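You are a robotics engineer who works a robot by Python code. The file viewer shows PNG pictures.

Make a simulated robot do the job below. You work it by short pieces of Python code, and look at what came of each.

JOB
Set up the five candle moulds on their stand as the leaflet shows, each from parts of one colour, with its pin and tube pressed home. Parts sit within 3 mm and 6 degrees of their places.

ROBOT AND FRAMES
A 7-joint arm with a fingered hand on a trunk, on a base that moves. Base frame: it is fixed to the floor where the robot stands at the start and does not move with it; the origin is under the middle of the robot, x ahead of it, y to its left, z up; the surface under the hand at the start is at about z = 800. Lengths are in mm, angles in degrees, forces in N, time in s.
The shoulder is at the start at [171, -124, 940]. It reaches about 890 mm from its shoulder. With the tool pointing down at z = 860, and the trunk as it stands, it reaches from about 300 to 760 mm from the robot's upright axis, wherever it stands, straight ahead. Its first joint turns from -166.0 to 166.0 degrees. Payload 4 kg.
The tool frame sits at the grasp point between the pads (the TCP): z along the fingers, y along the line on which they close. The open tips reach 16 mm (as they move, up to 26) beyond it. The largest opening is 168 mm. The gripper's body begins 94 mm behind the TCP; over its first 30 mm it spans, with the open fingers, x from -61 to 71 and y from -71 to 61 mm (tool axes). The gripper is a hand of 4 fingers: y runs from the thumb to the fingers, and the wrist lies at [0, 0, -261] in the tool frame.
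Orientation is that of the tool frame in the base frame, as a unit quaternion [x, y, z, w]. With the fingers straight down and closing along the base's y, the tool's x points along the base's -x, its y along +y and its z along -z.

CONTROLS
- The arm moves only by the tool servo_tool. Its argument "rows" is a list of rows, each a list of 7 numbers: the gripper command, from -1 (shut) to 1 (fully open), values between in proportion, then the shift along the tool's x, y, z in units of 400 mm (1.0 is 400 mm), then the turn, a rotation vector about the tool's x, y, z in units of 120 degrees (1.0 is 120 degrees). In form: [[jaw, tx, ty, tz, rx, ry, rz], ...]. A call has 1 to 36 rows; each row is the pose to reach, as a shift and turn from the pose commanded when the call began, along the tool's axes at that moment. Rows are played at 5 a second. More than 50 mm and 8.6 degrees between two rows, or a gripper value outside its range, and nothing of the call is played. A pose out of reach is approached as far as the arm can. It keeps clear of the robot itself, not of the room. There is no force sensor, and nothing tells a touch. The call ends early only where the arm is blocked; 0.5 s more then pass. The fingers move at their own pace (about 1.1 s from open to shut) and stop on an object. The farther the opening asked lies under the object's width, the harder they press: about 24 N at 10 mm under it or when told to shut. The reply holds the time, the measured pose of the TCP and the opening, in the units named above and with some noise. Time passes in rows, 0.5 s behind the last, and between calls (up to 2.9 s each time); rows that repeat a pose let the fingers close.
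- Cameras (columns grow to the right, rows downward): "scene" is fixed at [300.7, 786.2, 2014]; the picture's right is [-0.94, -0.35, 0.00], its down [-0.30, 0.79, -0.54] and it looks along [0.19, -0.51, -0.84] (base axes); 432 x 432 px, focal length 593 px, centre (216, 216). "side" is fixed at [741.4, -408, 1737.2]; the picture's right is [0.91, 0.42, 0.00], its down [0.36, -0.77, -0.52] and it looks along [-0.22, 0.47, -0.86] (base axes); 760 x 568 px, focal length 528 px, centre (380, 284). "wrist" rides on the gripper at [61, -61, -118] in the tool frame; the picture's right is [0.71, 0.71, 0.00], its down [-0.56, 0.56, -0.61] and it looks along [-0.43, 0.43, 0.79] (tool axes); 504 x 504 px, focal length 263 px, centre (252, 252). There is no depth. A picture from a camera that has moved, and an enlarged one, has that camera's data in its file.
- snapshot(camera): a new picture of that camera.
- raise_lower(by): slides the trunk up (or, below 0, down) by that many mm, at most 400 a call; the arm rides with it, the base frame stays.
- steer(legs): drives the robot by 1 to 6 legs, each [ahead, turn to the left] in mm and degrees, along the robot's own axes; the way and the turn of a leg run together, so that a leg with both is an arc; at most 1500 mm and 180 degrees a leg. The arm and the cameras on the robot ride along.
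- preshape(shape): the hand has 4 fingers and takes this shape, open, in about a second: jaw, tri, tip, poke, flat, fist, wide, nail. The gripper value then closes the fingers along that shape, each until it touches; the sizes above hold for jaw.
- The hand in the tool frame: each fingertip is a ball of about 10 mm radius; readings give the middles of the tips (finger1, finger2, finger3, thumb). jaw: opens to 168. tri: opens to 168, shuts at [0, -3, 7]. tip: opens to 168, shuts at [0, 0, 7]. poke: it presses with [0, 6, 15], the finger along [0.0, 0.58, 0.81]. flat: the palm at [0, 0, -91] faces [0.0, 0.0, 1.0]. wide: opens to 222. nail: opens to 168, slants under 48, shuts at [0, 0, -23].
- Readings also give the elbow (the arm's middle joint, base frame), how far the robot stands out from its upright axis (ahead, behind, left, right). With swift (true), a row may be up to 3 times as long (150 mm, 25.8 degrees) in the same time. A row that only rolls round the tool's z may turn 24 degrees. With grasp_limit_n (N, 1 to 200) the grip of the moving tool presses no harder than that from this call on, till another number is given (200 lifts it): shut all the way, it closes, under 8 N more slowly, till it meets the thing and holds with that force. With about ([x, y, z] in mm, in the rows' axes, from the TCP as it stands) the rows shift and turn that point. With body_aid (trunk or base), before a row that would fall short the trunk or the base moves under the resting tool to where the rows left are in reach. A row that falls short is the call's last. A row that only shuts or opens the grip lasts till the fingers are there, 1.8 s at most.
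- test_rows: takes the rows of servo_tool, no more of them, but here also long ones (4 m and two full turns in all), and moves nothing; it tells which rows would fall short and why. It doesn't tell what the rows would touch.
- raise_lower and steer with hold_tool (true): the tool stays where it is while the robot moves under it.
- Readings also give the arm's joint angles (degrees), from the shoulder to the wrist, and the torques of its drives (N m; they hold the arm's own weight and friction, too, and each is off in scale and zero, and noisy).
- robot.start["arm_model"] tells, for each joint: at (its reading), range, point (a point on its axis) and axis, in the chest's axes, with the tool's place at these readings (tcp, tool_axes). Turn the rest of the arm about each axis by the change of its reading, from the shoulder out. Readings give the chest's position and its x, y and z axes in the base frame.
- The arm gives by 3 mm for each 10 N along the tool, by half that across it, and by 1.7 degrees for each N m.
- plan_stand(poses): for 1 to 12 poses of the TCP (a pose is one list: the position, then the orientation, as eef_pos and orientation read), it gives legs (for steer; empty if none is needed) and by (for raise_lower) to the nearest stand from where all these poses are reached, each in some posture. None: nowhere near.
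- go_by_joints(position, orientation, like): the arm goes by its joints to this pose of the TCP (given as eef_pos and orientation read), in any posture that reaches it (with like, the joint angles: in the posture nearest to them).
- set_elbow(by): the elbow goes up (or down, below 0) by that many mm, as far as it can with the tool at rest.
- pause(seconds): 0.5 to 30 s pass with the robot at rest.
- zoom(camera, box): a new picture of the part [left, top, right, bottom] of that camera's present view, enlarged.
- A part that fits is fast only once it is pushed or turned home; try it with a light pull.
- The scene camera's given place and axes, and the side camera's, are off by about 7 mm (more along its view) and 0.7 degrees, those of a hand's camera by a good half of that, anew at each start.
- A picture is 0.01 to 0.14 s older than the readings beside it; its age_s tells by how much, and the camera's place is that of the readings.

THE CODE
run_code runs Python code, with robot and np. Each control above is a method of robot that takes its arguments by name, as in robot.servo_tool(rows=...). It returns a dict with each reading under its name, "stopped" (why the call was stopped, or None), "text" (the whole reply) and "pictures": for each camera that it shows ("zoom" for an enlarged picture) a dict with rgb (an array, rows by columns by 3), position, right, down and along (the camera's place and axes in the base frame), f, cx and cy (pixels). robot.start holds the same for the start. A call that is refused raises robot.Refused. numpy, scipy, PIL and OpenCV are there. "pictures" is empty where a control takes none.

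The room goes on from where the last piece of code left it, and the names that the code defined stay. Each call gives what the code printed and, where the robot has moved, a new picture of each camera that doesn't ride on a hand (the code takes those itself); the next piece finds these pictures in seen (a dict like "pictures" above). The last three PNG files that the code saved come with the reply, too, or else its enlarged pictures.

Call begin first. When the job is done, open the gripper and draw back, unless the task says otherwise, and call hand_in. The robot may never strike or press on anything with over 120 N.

Request:
begin()

```text
The code runs in /workdir/runs/start0.
time: 0.0
eef_pos: [387.3, -3.1, 1059.0]
orientation: [-0.001, 1.0, 0.001, 0.0]
finger_gap: 167.8
shape: jaw
fingertips: [[92.9, 0.5, 6.6], [0.0, 93.4, 7.5], [-93.3, -0.4, 7.0], [-0.1, -93.2, 7.0]]
joint angles: [48.1, -65.3, -13.0, 103.0, -43.5, 90.0, -29.4]
joint torques: [0.55, 0.08, -5.01, -5.86, 0.01, -0.01, 0.01]
elbow: [147.9, -130.7, 1284.0]
trunk travel left (down, up): [-504.0, 86.0]
robot x, y, heading: [-1.9, 1.8, -0.0]
stands out: [492.0, 255.0, 267.0, 267.0]
chest position: [-0.0, -0.2, 1019.4]
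chest axes: [[1.0, 0.0, 0.0], [0.0, 1.0, 0.0], [0.0, 0.0, 1.0]]
at 0 s; pictures: scene, side
```

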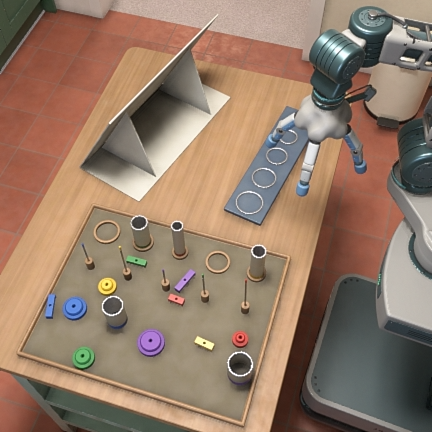

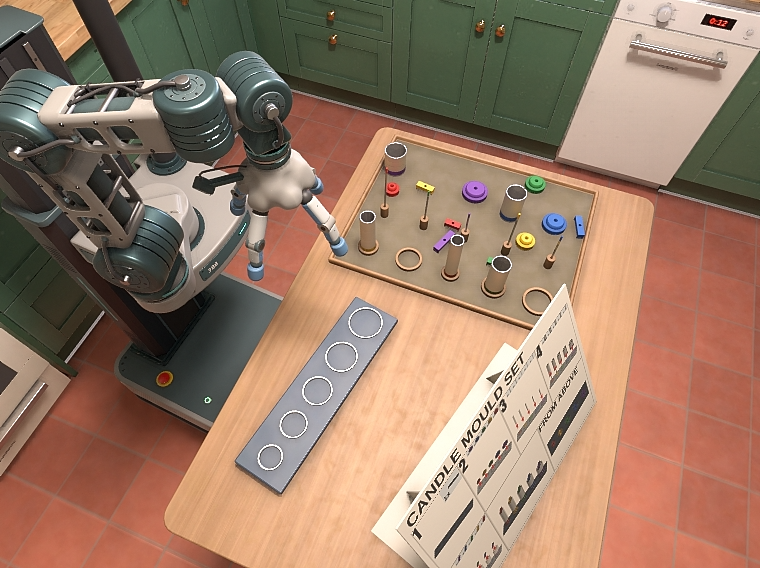

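```python
import numpy as np
from PIL import Image
print(robot.start.keys())
print(robot.start['arm_model'])
r=robot.zoom(camera='side',box=[380,280,620,568])
Image.fromarray(r['pictures']['zoom']['rgb']).save('z1.png')
print(r['pictures']['zoom']['rgb'].shape)
r=robot.zoom(camera='side',box=[325,110,625,335])
Image.fromarray(r['pictures']['zoom']['rgb']).save('z2.png')
r=robot.snapshot(camera='wrist')
Image.fromarray(r['pictures']['wrist']['rgb']).save('z3.png')
print(r['text'])
```

```text
dict_keys(['stopped', 'text', 'time', 'eef_pos', 'orientation', 'finger_gap', 'shape', 'fingertips', 'joint angles', 'joint torques', 'elbow', 'trunk travel left (down, up)', 'robot x, y, heading', 'stands out', 'chest position', 'chest axes', 'pictures', 'arm_model'])
{'at': [48.15, -65.29, -13.01, 103.04, -43.49, 89.97, -29.38], 'range': [[-164.0, 164.0], [-135.0, 135.0], [-84.0, 118.0], [2.0, 147.0], [-84.0, 84.0], [-115.0, 115.0], [-172.0, 172.0]], 'point': [[60.0, 0.0, -159.7], [170.8, -123.7, -79.7], [170.8, -123.7, 0.1], [147.8, -130.7, 263.7], [349.9, -68.4, 299.6], [386.7, -3.1, 299.5], [386.7, -3.1, 229.5]], 'axis': [[0.0, 0.0, -1.0], [0.0, 0.0, -1.0], [-0.2947, 0.9556, 0.0], [-0.2947, 0.9556, 0.0], [-0.0004, -0.0001, -1.0], [-0.8715, 0.4904, 0.0003], [-0.0002, 0.0003, -1.0]], 'slides': [False, False, False, False, False, False, False], 'tcp': [386.6, -3.1, 38.7], 'tool_axes': [[-1.0, -0.0001, 0.0002], [-0.0001, 1.0, 0.0003], [-0.0002, 0.0003, -1.0]]}
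(568, 760, 3)
taken
at 0 s; pictures: z1.png, z2.png, z3.png
```

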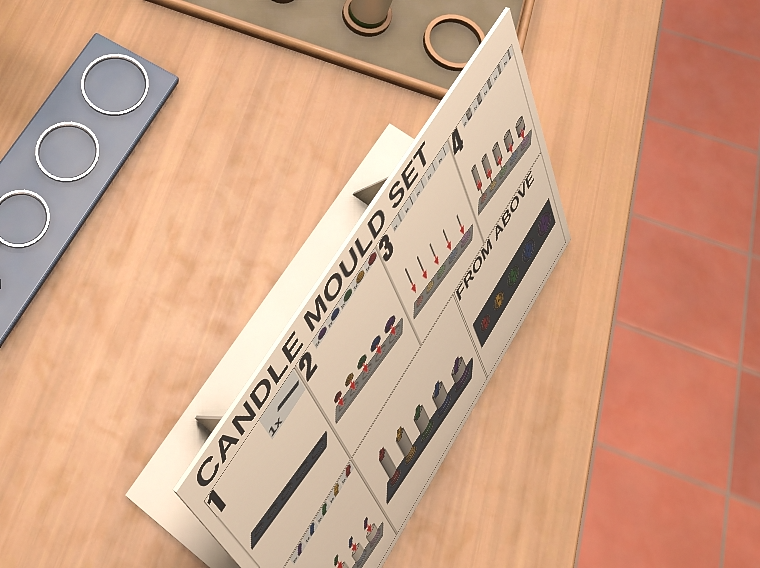

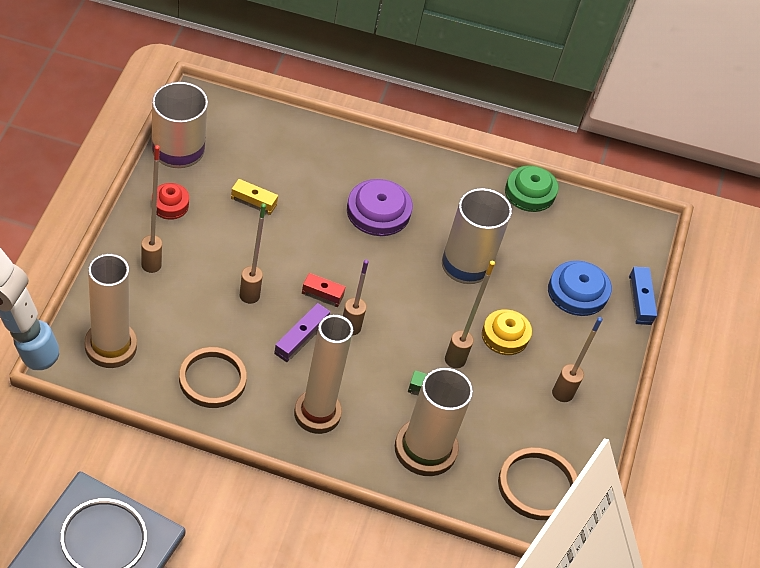

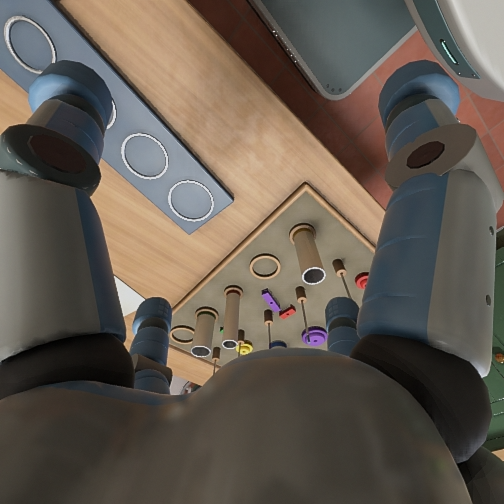

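```python
import cv2
def save(im,name): Image.fromarray(im).save(name)
def zoom(cam,box):
    return robot.zoom(camera=cam,box=[float(b) for b in box])['pictures']['zoom']
def ray(p,u,v):
    d=np.array(p['along'])+np.array(p['right'])*(u-p['cx'])/p['f']+np.array(p['down'])*(v-p['cy'])/p['f']
    return np.array(p['position'],float),d/np.linalg.norm(d)
def onz(p,u,v,z):
    o,d=ray(p,u,v); return o+d*(z-o[2])/d[2]
def proj(p,X):
    X=np.array(X,float)-np.array(p['position'])
    z=X@np.array(p['along'])
    return np.stack([p['cx']+p['f']*(X@np.array(p['right']))/z,p['cy']+p['f']*(X@np.array(p['down']))/z],-1)
S0=robot.start['pictures']
for k,p in S0.items(): print(k,{a:b for a,b in p.items() if a!='rgb'})
Z=[]
for box in [[480,280,608,376],[460,350,588,446],[430,410,558,506],[390,472,518,568],[480,420,608,516],[450,472,578,568],[500,350,628,446]]:
    Z.append(zoom('side',box))
print({a:b for a,b in Z[0].items() if a!='rgb'})
save(Z[1]['rgb'],'z1.png');save(Z[2]['rgb'],'z2.png');save(Z[3]['rgb'],'z3.png')
```

```text
scene {'position': array([ 300.7,  786.2, 2014. ]), 'right': array([-0.9356, -0.3531,  0.    ]), 'down': array([-0.2965,  0.7856, -0.5431]), 'along': array([ 0.1917, -0.5081, -0.8397]), 'f': 593.3, 'cx': 216.0, 'cy': 216.0, 'age_s': 0.019}
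wrist {'position': array([ 325.6,  -64.1, 1177.1]), 'right': array([-0.7073,  0.7069,  0.0011]), 'down': array([0.5579, 0.5574, 0.615 ]), 'along': array([ 0.4341,  0.4356, -0.7886]), 'f': 263.2, 'cx': 252.0, 'cy': 252.0, 'age_s': 0.032}
side {'position': array([ 741.4, -408. , 1737.2]), 'right': array([0.9057, 0.4239, 0.    ]), 'down': array([ 0.3627, -0.7749, -0.5177]), 'along': array([-0.2195,  0.4689, -0.8556]), 'f': 527.7, 'cx': 380.0, 'cy': 284.0, 'age_s': 0.031}
{'position': array([ 741.4, -408. , 1737.2]), 'right': array([0.9057, 0.4239, 0.    ]), 'down': array([ 0.3627, -0.7749, -0.5177]), 'along': array([-0.2195,  0.4689, -0.8556]), 'f': 3122.0, 'cx': -590.3, 'cy': 23.7, 'age_s': 0.031}
at 0 s; pictures: z1.png, z2.png, z3.png
```

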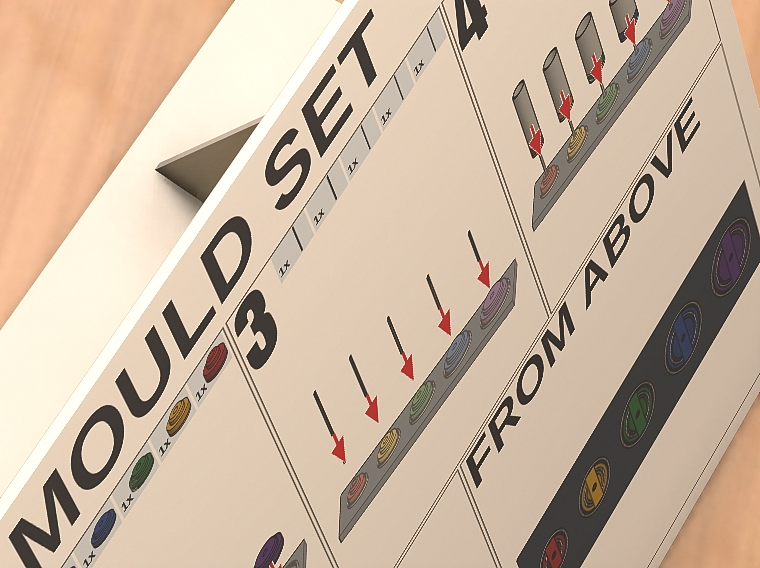

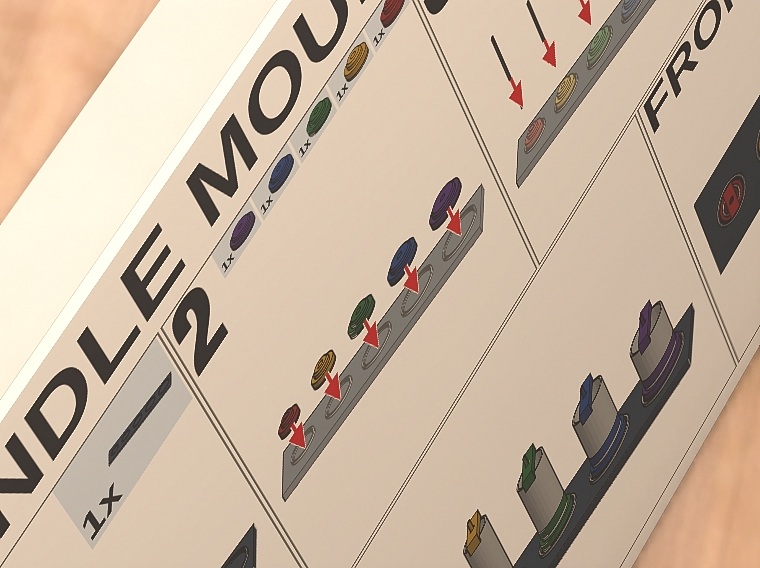

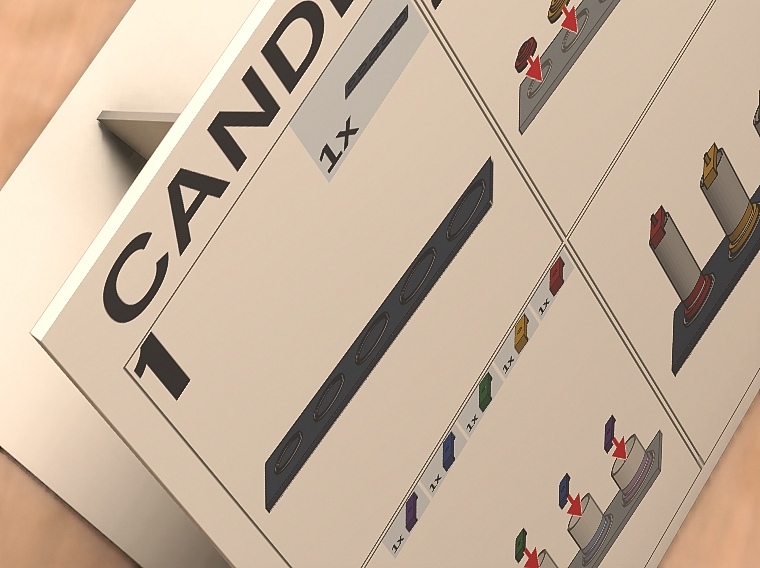

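```python
def vplane(ps,O,U,V,w,h,s):
    # render the plane O+u*U+v*V, s px per mm
    uu,vv=np.meshgrid(np.arange(int(w*s))/s,np.arange(int(h*s))/s)
    X=O+uu[...,None]*U+vv[...,None]*V
    out=np.zeros(uu.shape+(3,),np.uint8)
    for p in ps:
        q=proj(p,X).astype(np.float32)-0.5
        H,W=p['rgb'].shape[:2]
        m=(q[...,0]>=0)&(q[...,0]<W-1)&(q[...,1]>=0)&(q[...,1]<H-1)
        im=cv2.remap(p['rgb'],q[...,0],q[...,1],cv2.INTER_CUBIC)
        out[m]=im[m]
    return out
sd=S0['side']
BR=onz(sd,595.5,403,803)
print(BR, onz(sd,505,563,803))
B2=onz(sd,505,563,803)
U=(BR-B2);U/=np.linalg.norm(U)
o,d=ray(sd,565.3,284.5)
t=((BR-o)@U)/(d@U); TR=o+t*d; print(TR)
V=(BR-TR);hh=np.linalg.norm(V);V/=hh
TL=onz(sd,398,528.5,TR[2]);print(TL,hh)
ww=np.linalg.norm(TR-TL)
im=vplane([sd]+Z,TR-U*(ww+10)-V*10,U,V,ww+20,hh+20,3.2)
save(im,'z1.png');print(im.shape)
```

```text
[964.44997646  40.93452531 803.        ] [ 895.92833571 -275.96174946  803.        ]
[ 818.40244178   72.51399626 1070.50259615]
[ 728.88968773 -332.33693388 1070.50259615] 306.4062406616553
(1044, 1390, 3)
at 0 s; pictures: z1.png
```

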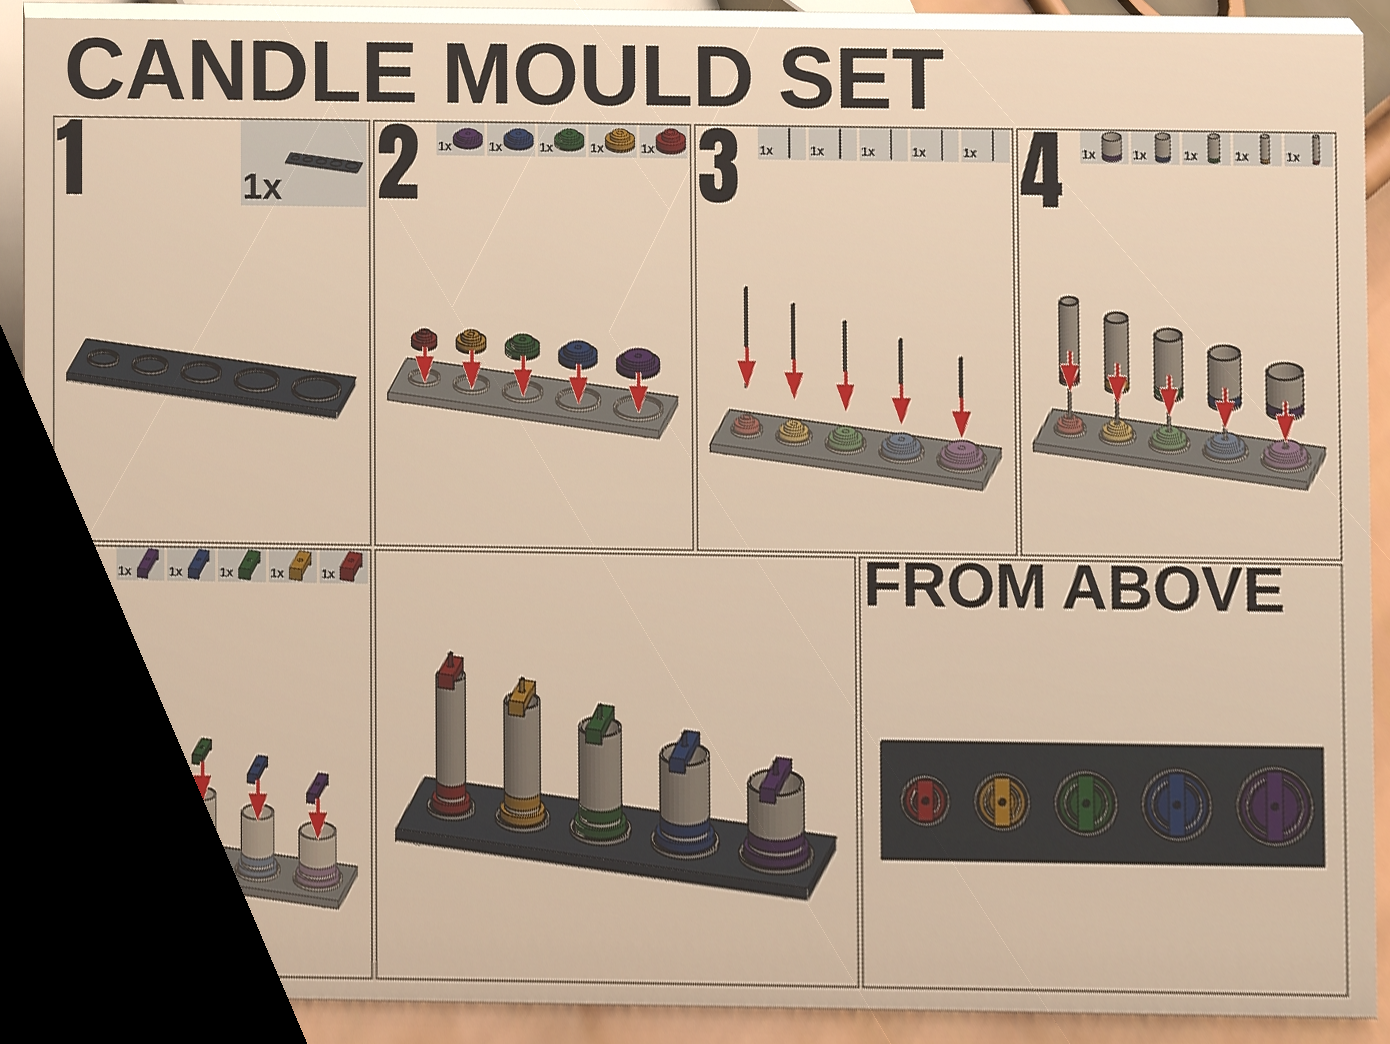

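```python
A=zoom('side',[345,130,472,225]);B=zoom('side',[460,160,600,265]);C=zoom('side',[345,200,475,297]);D=zoom('side',[435,210,575,315])
save(A['rgb'],'z1.png');save(B['rgb'],'z2.png');save(np.vstack([C['rgb'],D['rgb']]),'z3.png')
```

```text
at 0 s; pictures: z1.png, z2.png, z3.png
```

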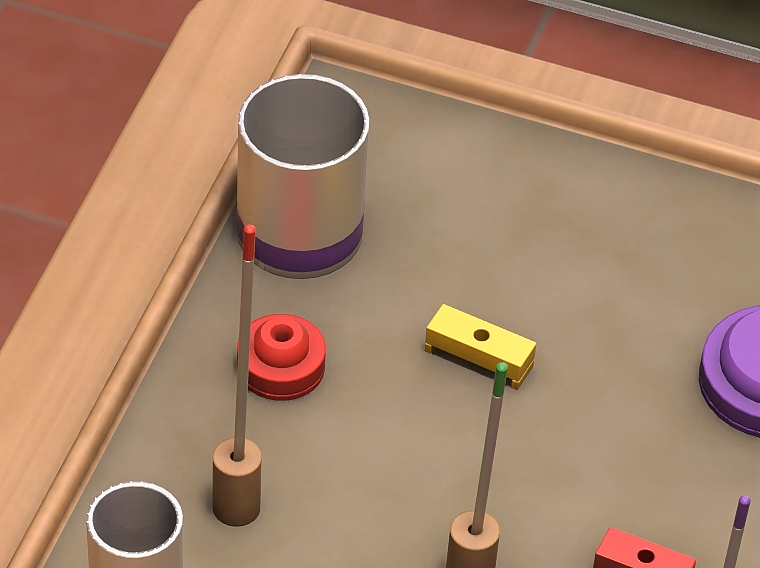

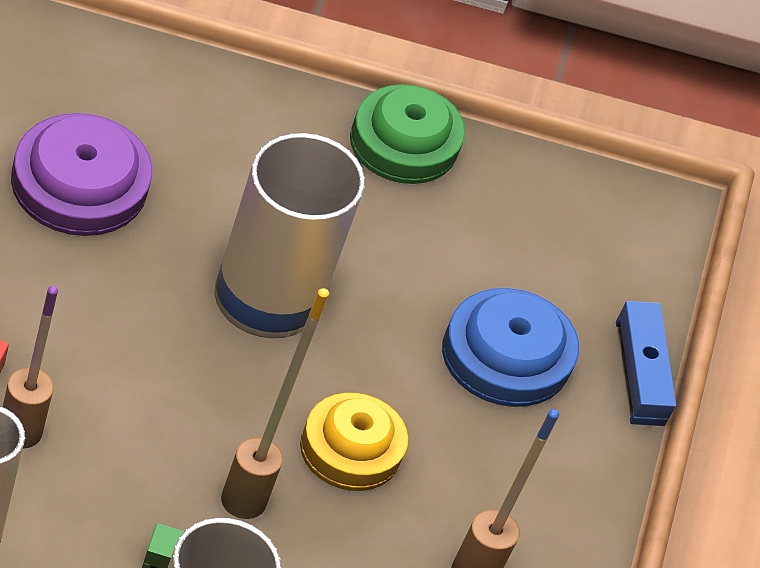

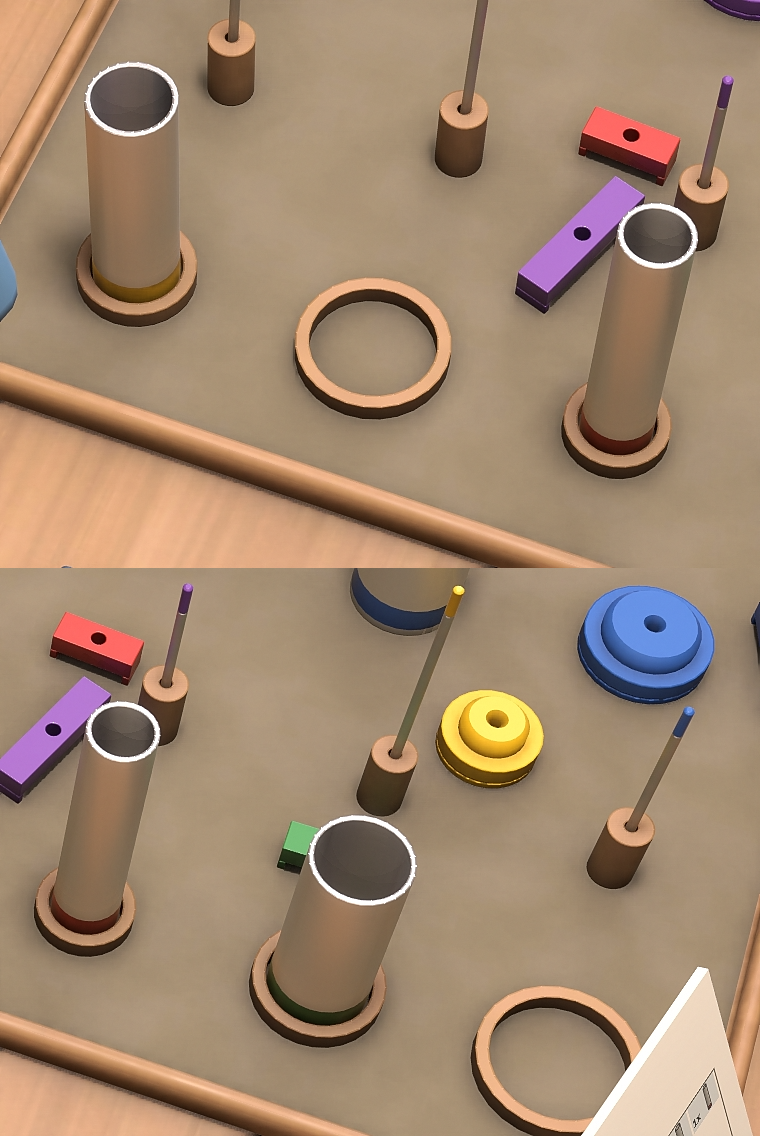

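```python
E=zoom('scene',[30,200,170,340]);F=zoom('scene',[150,210,290,350]);G=zoom('scene',[50,280,190,420]);H=zoom('scene',[150,280,290,420]);I=zoom('scene',[200,95,340,235]);J=zoom('side',[215,285,425,505])
save(np.vstack([np.hstack([E['rgb'],F['rgb']]),np.hstack([G['rgb'],H['rgb']])]),'z1.png');save(I['rgb'],'z2.png');save(J['rgb'],'z3.png')
```

```text
at 0 s; pictures: z1.png, z2.png, z3.png
```

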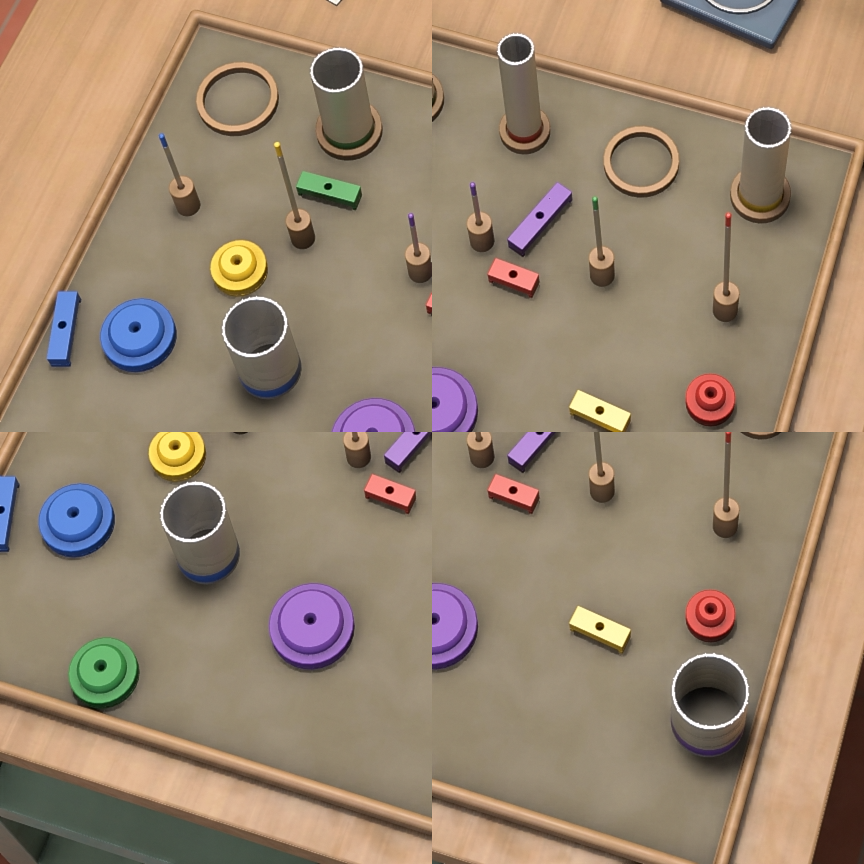

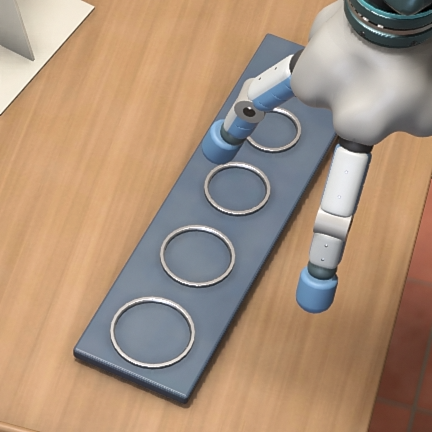

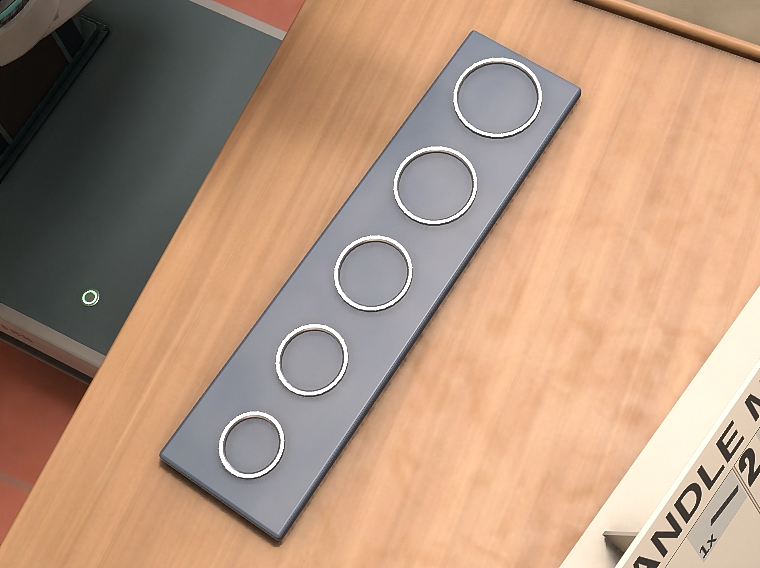

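```python
def tri(obs):
    M=np.zeros((3,3));b=np.zeros(3);rs=[]
    for p,u,v in obs:
        o,d=ray(p,u,v);P=np.eye(3)-np.outer(d,d);M+=P;b+=P@o;rs.append((o,P))
    X=np.linalg.solve(M,b)
    return X,[round(float(np.linalg.norm(P@(X-o))),1) for o,P in rs]
np.set_printoptions(precision=2,suppress=True,linewidth=160)
L={
'base_r':[(A,281.5,333),(F,710.5-432,392.5)],
'base_y':[(B,361,421),(E,236.5,260)],
'base_g':[(B,415,112),(G,101,666-432)],
'base_b':[(B,519.5,326),(E,135,327)],
'base_p':[(B,86.5,152),(G,310,619-432)],
'br_y':[(A,481.5,335),(F,599.5-432,410.5)],
'br_r':[(C,631,135),(F,513-432,274)],
'br_p':[(C,582.5,233),(F,539.5-432,215)],
'br_b':[(B,650.5,352.5),(E,62,324.5)],
'pin_r':[(A,249.5,229),(F,728-432,215)],
'pin_g':[(A,502,367),(F,595-432,199)],
'pin_p':[(B,52.5,290),(F,473-432,185)],
'pin_y':[(B,323,293),(E,277.5,145)],
'pin_b':[(B,554.5,414),(E,162,136)],
'hold_r':[(A,237,456),(F,726-432,292.5)],
'hold_g':[(C,463.5,108),(F,601.5-432,257)],
'hold_p':[(C,703,183),(F,479.5-432,222)],
'hold_y':[(B,259,456),(E,298,220)],
'hold_b':[(D,630.5,827-568),(E,181.5,187)],
'tube_p':[(A,304,121),(H,710.5-432,691-432)],
'tube_b':[(B,308,176),(E,255,326)],
'tube_y':[(C,132,99),(F,768.5-432,127.5)],
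'tube_r':[(C,657.5,235.5),(F,516-432,49)],
'tube_g':[(D,362,860-568),(E,336.5,69.5)],
'ring_p':[(J,498,97),(I,152.5,331.5)],
'ring_b':[(J,435,185),(I,197.5,256)],
'ring_g':[(J,373,272.5),(I,237.5,188)],
'ring_y':[(J,311.5,359.5),(I,271,129)],
'wring1':[(C,373,343),(F,641-432,159)],
}
P0={}
for k,o in L.items():
    P0[k],e=tri(o);print(k,P0[k],e, np.hypot(*P0[k][:2]).round())
print(onz(J,252,444,P0['ring_y'][2]))
print(onz(E,328,186,P0['br_p'][2]))
for uv in [(165,518),(381,128),(654,201),(598,568)]: print(onz(sd,*uv,800))
```

```text
base_r [419.55 336.16 829.06] [3.3, 3.3] 538.0
base_y [738.07 323.73 828.94] [3.8, 3.8] 806.0
base_g [711.31 488.71 828.82] [4.0, 4.0] 863.0
base_b [781.67 395.81 829.02] [4.0, 4.0] 876.0
base_p [593.54 409.38 828.95] [3.7, 3.7] 721.0
br_y [486.78 372.53 822.79] [3.5, 3.5] 613.0
br_r [581.44 299.6  822.79] [3.7, 3.7] 654.0
br_p [581.53 249.88 823.03] [3.7, 3.7] 633.0
br_b [833.21 410.23 823.02] [3.9, 3.9] 929.0
pin_r [436.22 267.88 957.5 ] [3.2, 3.2] 512.0
pin_g [527.06 272.98 927.29] [3.6, 3.6] 594.0
pin_p [615.76 278.21 897.37] [3.8, 3.8] 676.0
pin_y [709.36 280.71 941.98] [3.9, 3.9] 763.0
pin_b [799.33 288.35 912.26] [4.2, 4.2] 850.0
hold_r [432.82 267.08 839.18] [3.3, 3.3] 509.0
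hold_g [524.1  272.42 839.45] [3.6, 3.6] 591.0
hold_p [615.69 277.36 839.29] [3.7, 3.7] 675.0
hold_y [707.3  283.16 838.69] [3.9, 3.9] 762.0
hold_b [798.85 288.37 838.44] [4.1, 4.1] 849.0
tube_p [397.27 403.83 868.77] [3.4, 3.4] 566.0
tube_b [684.62 384.9  883.54] [3.9, 3.9] 785.0
tube_y [438.23 172.85 912.84] [3.8, 3.8] 471.0
tube_r [621.68 183.4  928.03] [3.9, 3.9] 648.0
tube_g [713.28 188.45 898.35] [3.9, 3.9] 738.0
ring_p [514.62   1.18 821.99] [4.2, 4.2] 515.0
ring_b [504.41 -82.06 821.19] [4.0, 4.0] 511.0
ring_g [ 495.31 -159.6   821.96] [4.3, 4.3] 520.0
ring_y [ 487.44 -230.96  821.65] [3.7, 3.7] 539.0
wring1 [530.06 177.56 816.33] [3.7, 3.7] 559.0
[ 483.63 -294.74  821.65]
[700.18 242.22 823.03]
[ 372.04 -448.96  800.  ]
[307.85 524.16 800.  ]
[975.92 573.64 800.  ]
[1030.49 -220.45  800.  ]
at 0 s; pictures: none, as the robot has not moved
```

```python
r=robot.snapshot(camera='wrist');print(r.keys())
RR=[robot.pause(seconds=0.5) for i in range(8)]
for r in RR: print(r['eef_pos'],r['orientation'],r['robot x, y, heading'],r['chest position'],r['joint angles'],r['finger_gap'])
print(r['text'])
for i in range(4):
    p=robot.snapshot(camera='wrist')['pictures']['wrist'];print(p['position'],p['right'],p['along'])
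K=zoom('scene',[230,230,432,432]);M=zoom('side',[80,200,380,500]);N=zoom('scene',[0,250,182,432])
save(K['rgb'],'z1.png');save(M['rgb'],'z2.png');save(N['rgb'],'z3.png')
dn=[0,1,0,0]
print(robot.plan_stand(poses=[[833,410,825]+dn,[711,489,825]+dn,[484,-295,825]+dn,[484,-295,1020]+dn,[397,404,860]+dn,[436,268,1030]+dn]))
```

```text
dict_keys(['stopped', 'text', 'taken', 'pictures'])
[387.4, -3.0, 1059.0] [-0.001, 1.0, 0.001, 0.0] [-1.9, 1.8, -0.0] [-0.0, -0.2, 1019.4] [48.1, -65.3, -13.0, 103.0, -43.5, 90.0, -29.4] 167.8
[387.3, -3.1, 1059.0] [-0.001, 1.0, 0.001, 0.0] [-1.9, 1.8, -0.0] [-0.0, -0.2, 1019.4] [48.1, -65.3, -13.0, 103.0, -43.5, 90.0, -29.4] 167.8
[387.3, -3.1, 1059.0] [-0.001, 1.0, 0.001, 0.0] [-1.9, 1.8, -0.0] [-0.0, -0.2, 1019.4] [48.1, -65.3, -13.0, 103.0, -43.5, 90.0, -29.4] 167.8
[387.3, -3.1, 1059.0] [-0.001, 1.0, 0.001, 0.0] [-1.9, 1.8, -0.0] [-0.0, -0.2, 1019.4] [48.1, -65.3, -13.0, 103.0, -43.5, 90.0, -29.4] 167.8
[387.3, -3.1, 1059.0] [-0.001, 1.0, 0.001, 0.0] [-1.9, 1.8, -0.0] [-0.0, -0.2, 1019.4] [48.1, -65.3, -13.0, 103.0, -43.5, 90.0, -29.4] 167.8
[387.3, -3.1, 1059.0] [-0.001, 1.0, 0.001, 0.0] [-1.9, 1.8, -0.0] [-0.0, -0.2, 1019.4] [48.1, -65.3, -13.0, 103.0, -43.5, 90.0, -29.4] 167.8
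[387.3, -3.1, 1059.0] [-0.001, 1.0, 0.001, 0.0] [-1.9, 1.8, -0.0] [-0.0, -0.2, 1019.4] [48.1, -65.3, -13.0, 103.0, -43.5, 90.0, -29.4] 167.8
[387.3, -3.1, 1059.0] [-0.001, 1.0, 0.001, 0.0] [-1.9, 1.8, -0.0] [-0.0, -0.2, 1019.4] [48.1, -65.3, -13.0, 103.0, -43.5, 90.0, -29.4] 167.8
time: 4.1
eef_pos: [387.3, -3.1, 1059.0]
orientation: [-0.001, 1.0, 0.001, 0.0]
finger_gap: 167.8
shape: jaw
fingertips: [[92.9, 0.5, 6.6], [0.0, 93.4, 7.5], [-93.3, -0.4, 7.0], [-0.1, -93.2, 7.0]]
joint angles: [48.1, -65.3, -13.0, 103.0, -43.5, 90.0, -29.4]
joint torques: [0.4, 0.14, -5.08, -5.49, 0.0, -0.03, -0.05]
elbow: [147.9, -130.7, 1284.0]
trunk travel left (down, up): [-504.0, 86.0]
robot x, y, heading: [-1.9, 1.8, -0.0]
stands out: [492.0, 255.0, 267.0, 267.0]
chest position: [-0.0, -0.2, 1019.4]
chest axes: [[1.0, 0.0, 0.0], [0.0, 1.0, 0.0], [0.0, 0.0, 1.0]]
[ 325.7  -64.1 1177.1] [-0.71  0.71  0.  ] [ 0.43  0.44 -0.79]
[ 325.7  -64.1 1177.1] [-0.71  0.71  0.  ] [ 0.43  0.44 -0.79]
[ 325.7  -64.1 1177.1] [-0.71  0.71  0.  ] [ 0.43  0.44 -0.79]
[ 325.7  -64.1 1177.1] [-0.71  0.71  0.  ] [ 0.43  0.44 -0.79]
{'stopped': None, 'text': 'legs: None\nby: None', 'legs': None, 'by': None, 'pictures': {}}
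at 4 s; pictures: scene, side, z1.png, z2.png, z3.png
```

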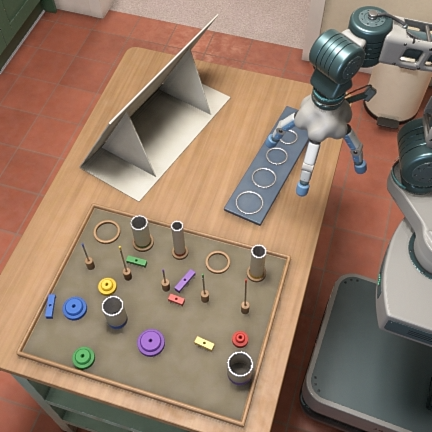

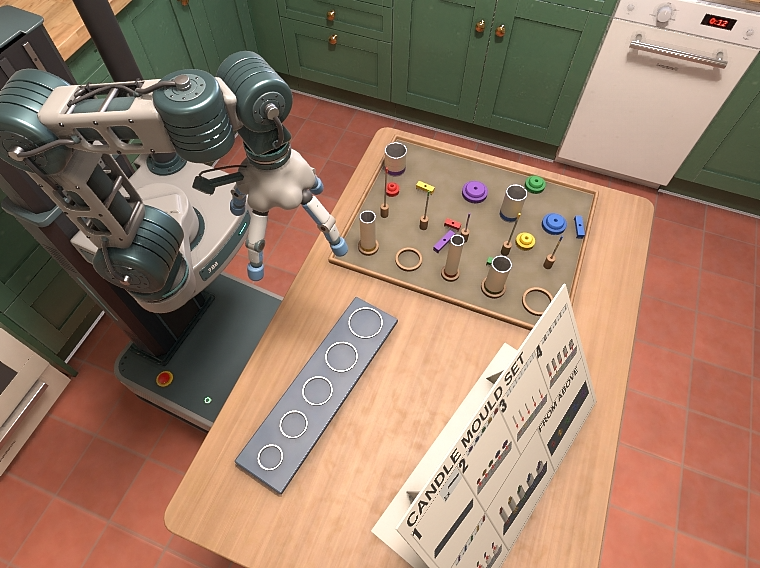

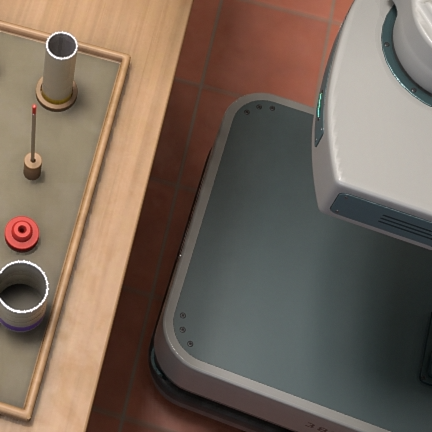

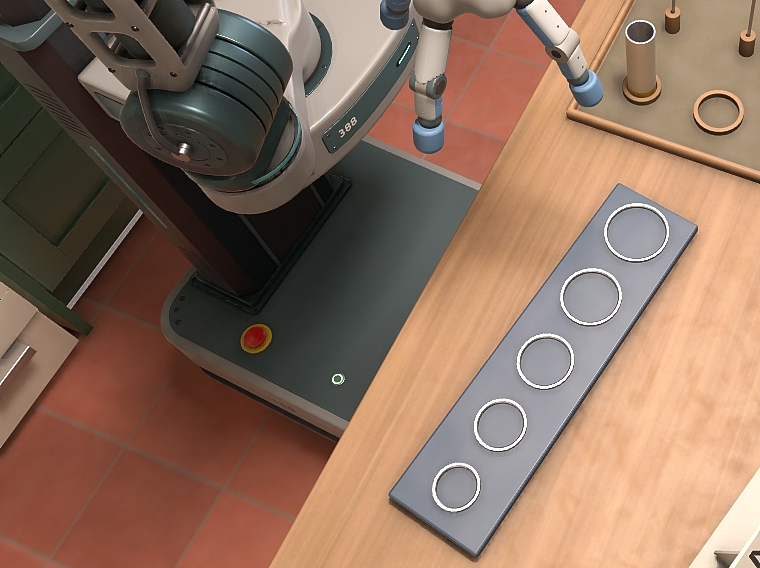

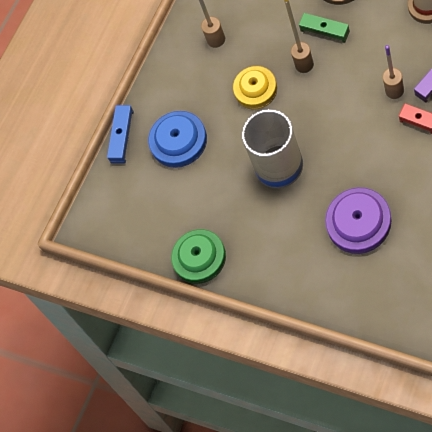

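```python
from scipy.spatial.transform import Rotation as Rot
def Rdown(yaw=0,tilt=0,tiltdir=0):
    # tilt: fingers lean (point) towards azimuth tiltdir
    R=Rot.from_euler('z',yaw,degrees=True).as_matrix()@np.diag([-1.,1,-1])
    a=np.radians(tiltdir)
    ax=np.array([np.sin(a),-np.cos(a),0])
    return Rot.from_rotvec(ax*np.radians(tilt)).as_matrix()@R
class St: pass
st=St(); st.last=RR[-1]; st.jaw=1.0
def meas(r=None):
    r=r or st.last
    return np.array(r['eef_pos'],float),Rot.from_quat(r['orientation']).as_matrix()
def sync():
    st.p,st.R=meas()
sync()
def mkrows(wps,p0,R0,j0,step=40,astep=7,ease=True):
    rows=[];pa,Ra,ja=p0,R0,j0
    for wp in wps:
        pb,Rb,jb=wp[:3]; stp=wp[3] if len(wp)>3 else step
        pb=np.array(pb,float)
        rv=Rot.from_matrix(Ra.T@Rb).as_rotvec()
        n=int(max(1,np.ceil(np.linalg.norm(pb-pa)/stp-1e-6),np.ceil(np.degrees(np.linalg.norm(rv))/astep)))
        fr=np.arange(1,n+1)/n
        if ease and n>=2:
            fr=np.concatenate([[0.35/n],fr[:-1],[1-0.35/n,1]])
        for f in fr:
            p=pa+(pb-pa)*f;R=Ra@Rot.from_rotvec(rv*f).as_matrix()
            rows.append((p,R,ja+(jb-ja)*f))
        pa,Ra,ja=pb,Rb,jb
    return rows
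def rel(rows,p0,R0):
    return [[float(np.clip(j,-1,1))]+[float(x) for x in R0.T@(p-p0)/400]+[float(x) for x in np.degrees(Rot.from_matrix(R0.T@R).as_rotvec())/120] for p,R,j in rows]
def play(rows,verbose=True,**kw):
    ok=True
    while rows:
        ch,rows=rows[:36],rows[36:]
        r=robot.servo_tool(rows=rel(ch,st.p,st.R),**kw);st.last=r
        st.p,st.R,st.jaw=ch[-1]
        if r['stopped']:
            print('STOPPED',r['stopped']);print(r['text']);sync();ok=False;break
    pm,Rm=meas()
    if verbose: print('at',pm,'err',pm-st.p,'rot',np.degrees(Rot.from_matrix(Rm@st.R.T).as_rotvec()),'gap',r['finger_gap'],'q',r['joint angles'])
    return ok
def go(p=None,R=None,jaw=None,step=40,astep=7,hold=0,verbose=True,**kw):
    p=st.p if p is None else np.array(p,float);R=st.R if R is None else R;jaw=st.jaw if jaw is None else jaw
    rows=mkrows([(p,R,jaw)],st.p,st.R,st.jaw,step,astep)
    rows+= [rows[-1]]*hold
    return play(rows,verbose,**kw)
def test(p,R):
    rows=mkrows([(p,R,st.jaw)],st.p,st.R,st.jaw,step=100,astep=20,ease=False)
    return robot.test_rows(rows=rel(rows,st.p,st.R))['text']
def wsnap():
    p=robot.snapshot(camera='wrist')['pictures']['wrist'];p['read']=st.last;return p
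print(test([480,-100,1000],Rdown(0)))
go([430,-150,980],Rdown(0),hold=2)
w=wsnap();save(w['rgb'],'z1.png');print(st.last['text'])
```

```text
every row is in reach
fingertips at the last pose, as now bent (base frame): [[386.0, -100.0, 993.0], [479.0, -7.0, 993.0], [572.0, -100.0, 993.0], [479.0, -193.0, 993.0]]
at [ 429.1 -152.1  979.3] err [-0.9 -2.1 -0.7] rot [0.11 0.   0.11] gap 167.8 q [27.4, -8.4, -19.0, 124.2, -0.2, 74.9, -108.8]
time: 6.2
eef_pos: [429.1, -152.1, 979.3]
orientation: [-0.001, 1.0, 0.001, 0.0]
finger_gap: 167.8
shape: jaw
fingertips: [[92.9, 0.5, 6.6], [0.0, 93.4, 7.5], [-93.3, -0.4, 7.0], [-0.1, -93.2, 7.0]]
joint angles: [27.4, -8.4, -19.0, 124.2, -0.2, 74.9, -108.8]
joint torques: [0.1, -0.44, -4.42, -6.05, 0.07, -0.12, -0.08]
elbow: [159.0, -59.4, 1278.0]
joints allow a turn about the tool's z of: [300.0, -70.0]
trunk travel left (down, up): [-504.0, 86.0]
robot x, y, heading: [-1.9, 1.8, -0.0]
stands out: [534.0, 255.0, 267.0, 267.0]
chest position: [-0.0, -0.2, 1019.5]
chest axes: [[1.0, 0.0, 0.0], [0.0, 1.0, 0.0], [0.0, 0.0, 1.0]]
at 6 s; pictures: scene, side, z1.png
```

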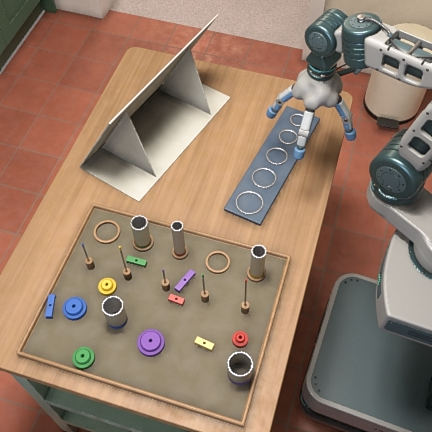

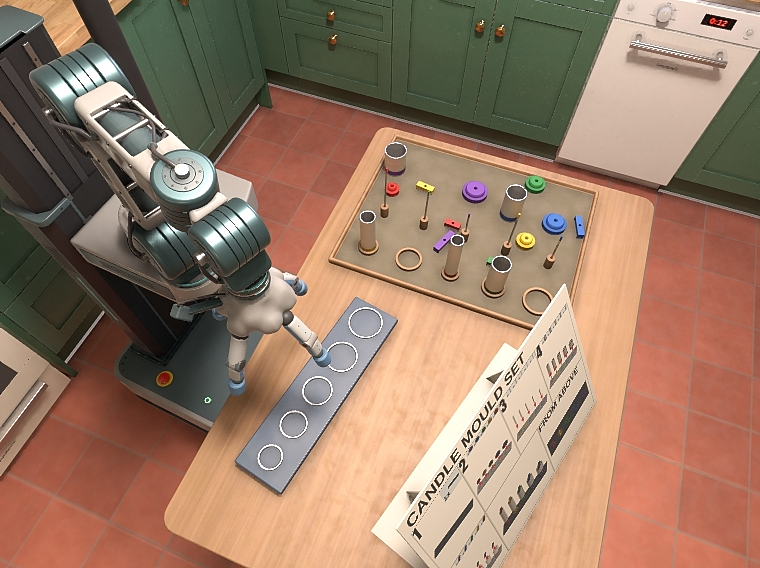

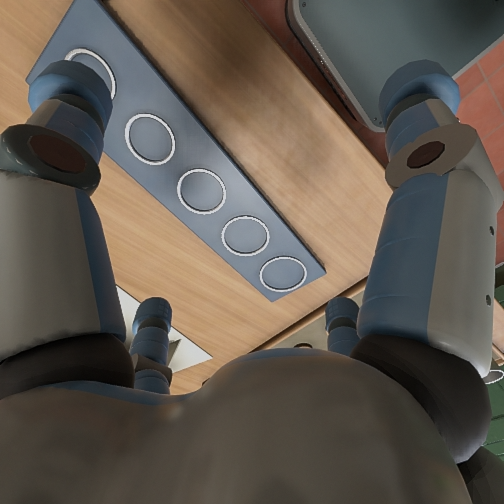

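```python
r=robot.pause(seconds=2);print(r['eef_pos'],r['joint angles'])
AM=robot.start['arm_model']
def fk(r):
    q=np.array(r['joint angles'])-np.array(AM['at'])
    T=np.eye(4)
    for qi,pt,ax in zip(q,AM['point'],AM['axis']):
        ax=np.array(ax)/np.linalg.norm(ax);Ri=Rot.from_rotvec(ax*np.radians(qi)).as_matrix()
        Ti=np.eye(4);Ti[:3,:3]=Ri;Ti[:3,3]=np.array(pt)-Ri@np.array(pt);T=T@Ti
    p=T[:3,:3]@np.array(AM['tcp'])+T[:3,3]
    C=np.array(r['chest axes']).T
    return np.array(r['chest position'])+C@p
print(fk(r))
for p in [[431,-150,980],[436,-150,980],[430,-150,980],[430,-140,980],[430,-150,980],[480,-100,1000],[480,0,1020],[430,-150,980]]:
    go(p,hold=2);print('   fk',fk(st.last)-st.p)
```

```text
[429.1, -151.8, 979.2] [27.3, -8.5, -19.1, 124.2, 0.0, 74.9, -108.8]
[ 429.05 -151.83  978.45]
at [ 430.4 -151.3  978.7] err [-0.6 -1.3 -1.3] rot [0.11 0.   0.11] gap 167.8 q [27.2, -8.5, -18.8, 124.0, 0.0, 74.8, -108.7]
   fk [-0.46 -1.6  -1.78]
at [ 434.9 -150.   978.5] err [-1.1  0.  -1.5] rot [0.11 0.   0.11] gap 167.8 q [26.8, -8.5, -17.8, 123.2, 0.0, 74.7, -108.4]
   fk [-0.77 -0.24 -1.9 ]
at [ 429.5 -150.2  978.3] err [-0.5 -0.2 -1.7] rot [0.11 0.   0.11] gap 167.8 q [27.2, -8.5, -19.0, 124.3, -0.1, 74.7, -108.6]
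   fk [-0.21 -1.04 -2.5 ]
at [ 430.6 -139.5  979.2] err [ 0.6  0.5 -0.8] rot [0.11 0.   0.11] gap 167.8 q [25.9, -8.8, -19.9, 124.8, 0.0, 75.1, -107.1]
   fk [-0.23 -0.47 -1.33]
at [ 429.2 -150.8  979. ] err [-0.8 -0.8 -1. ] rot [0.11 0.   0.11] gap 167.8 q [27.2, -8.6, -19.3, 124.3, -0.2, 75.0, -108.5]
   fk [-1.19  0.13 -1.21]
at [479.4 -99.1 998.7] err [-0.6  0.9 -1.3] rot [0.11 0.11 0.23] gap 167.8 q [19.2, -9.5, -12.4, 114.3, 0.2, 78.2, -99.9]
   fk [-1.12 -0.11 -1.25]
at [ 478.6    0.2 1019.5] err [-1.4  0.2 -0.5] rot [0.11 0.   0.11] gap 167.8 q [5.9, -9.9, -15.3, 113.0, 0.3, 82.3, -86.3]
   fk [-1.36 -0.16 -1.23]
at [ 428.8 -149.5  979.2] err [-1.2  0.5 -0.8] rot [0.11 0.   0.11] gap 167.8 q [26.9, -8.3, -19.1, 124.1, -0.3, 75.0, -108.4]
   fk [ 0.14  0.76 -0.74]
at 16 s; pictures: scene, side
```

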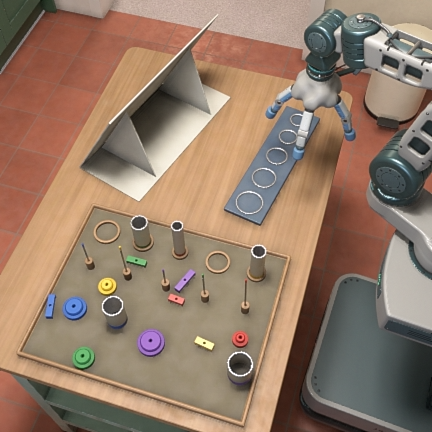

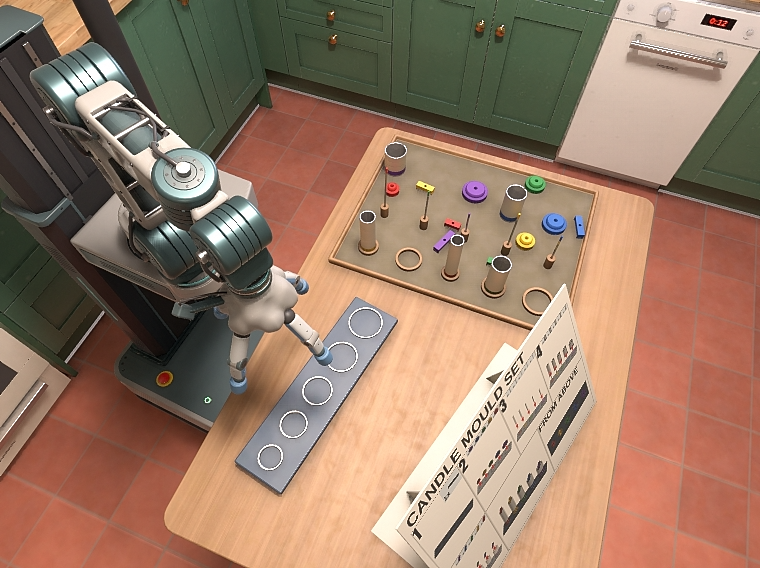

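```python
st.p=st.p+np.array([-0.7,-0.2,-1.1])
go([480,0,980],Rdown(0),hold=1)
def zat(cam,X,half,base=None):
    p=base or (S0[cam] if cam!='wrist' else robot.snapshot(camera='wrist')['pictures']['wrist'])
    u,v=proj(p,X);H,W=p['rgb'].shape[:2]
    hw=half*W/H
    u=np.clip(u,hw,W-hw);v=np.clip(v,half,H-half)
    return zoom(cam,[u-hw,v-half,u+hw,v+half])
def fit(im,h): 
    return cv2.resize(im,(int(im.shape[1]*h/im.shape[0]),h),interpolation=cv2.INTER_AREA)
def grid(rows,h=380):
    rs=[np.hstack([fit(i,h) for i in r]) for r in rows]
    W=max(r.shape[1] for r in rs)
    return np.vstack([np.pad(r,((0,0),(0,W-r.shape[1]),(0,0))) for r in rs])
out=[]
for sh,j in [('jaw',-0.4),('jaw',-1),('tip',-0.8),('tri',-0.6),('nail',-0.8)]:
    r=robot.preshape(shape=sh);st.jaw=1;print(sh,r['fingertips'],r['finger_gap'])
    go(jaw=j,hold=5);print(st.last['fingertips'])
    out.append([wsnap()['rgb'],zat('side',st.p+[0,0,40],110)['rgb'],zat('scene',st.p+[0,0,40],70)['rgb']])
save(grid(out[:3],420),'z1.png');save(grid(out[3:],420),'z2.png')
```

```text
at [478.9   1.7 981.8] err [-1.1  1.7  1.8] rot [0.11 0.   0.23] gap 167.8 q [6.7, -11.4, -14.5, 119.5, 0.1, 75.0, -85.5]
jaw [[92.9, 0.5, 6.6], [0.0, 93.4, 7.5], [-93.3, -0.4, 7.0], [-0.1, -93.2, 7.0]] 167.8
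at [478.9   1.2 981.7] err [-1.1  1.2  1.7] rot [0.11 0.   0.11] gap 50.2 q [6.8, -11.4, -14.5, 119.5, -0.1, 75.0, -85.4]
[[35.3, -0.6, 7.1], [0.4, 36.0, 7.0], [-35.2, -0.7, 6.4], [0.0, -34.9, 7.5]]
jaw [[89.0, 0.3, 7.5], [-0.2, 88.9, 6.8], [-88.2, 0.2, 7.5], [-0.2, -90.2, 6.8]] 162.6
at [478.9   1.3 981.7] err [-1.1  1.3  1.7] rot [0.11 0.   0.11] gap 0.0 q [6.8, -11.4, -14.5, 119.5, -0.1, 75.0, -85.4]
[[12.2, 0.2, 8.0], [0.0, 9.3, 6.7], [-12.1, 0.3, 8.4], [-0.3, -6.9, 7.5]]
tip [[114.3, 0.5, -4.7], [0.1, 87.3, 8.9], [-114.6, 0.0, -5.2], [0.7, -87.2, 8.1]] 167.7
at [478.9   1.3 981.7] err [-1.1  1.3  1.7] rot [0.11 0.   0.11] gap 16.9 q [6.8, -11.4, -14.5, 119.5, -0.1, 75.0, -85.4]
[[124.3, 0.3, -13.0], [-0.1, 18.1, 6.4], [-124.3, 0.7, -13.2], [0.2, -16.8, 6.0]]
tri [[94.1, -0.4, 6.5], [0.2, 91.0, 7.4], [-94.5, 0.1, 6.4], [0.0, -92.3, 7.8]] 167.2
at [478.9   1.2 981.7] err [-1.1  1.2  1.7] rot [0.11 0.   0.11] gap 32.8 q [6.8, -11.4, -14.5, 119.5, -0.1, 75.0, -85.4]
[[26.1, 0.5, 6.6], [-0.3, 25.8, 7.0], [-25.8, -0.2, 6.5], [0.3, -25.5, 7.2]]
nail [[119.6, -0.1, -8.1], [0.2, 92.4, 7.7], [-118.5, -0.5, -7.1], [0.0, -92.4, 6.9]] 168.4
at [478.9   1.3 981.7] err [-1.1  1.3  1.7] rot [0.11 0.   0.11] gap 17.4 q [6.8, -11.4, -14.5, 119.5, -0.1, 75.0, -85.4]
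[[123.7, 0.1, -12.8], [0.2, 17.3, -23.6], [-124.3, 0.6, -12.4], [-0.7, -17.7, -22.9]]
at 43 s; pictures: scene, side, z1.png, z2.png
```

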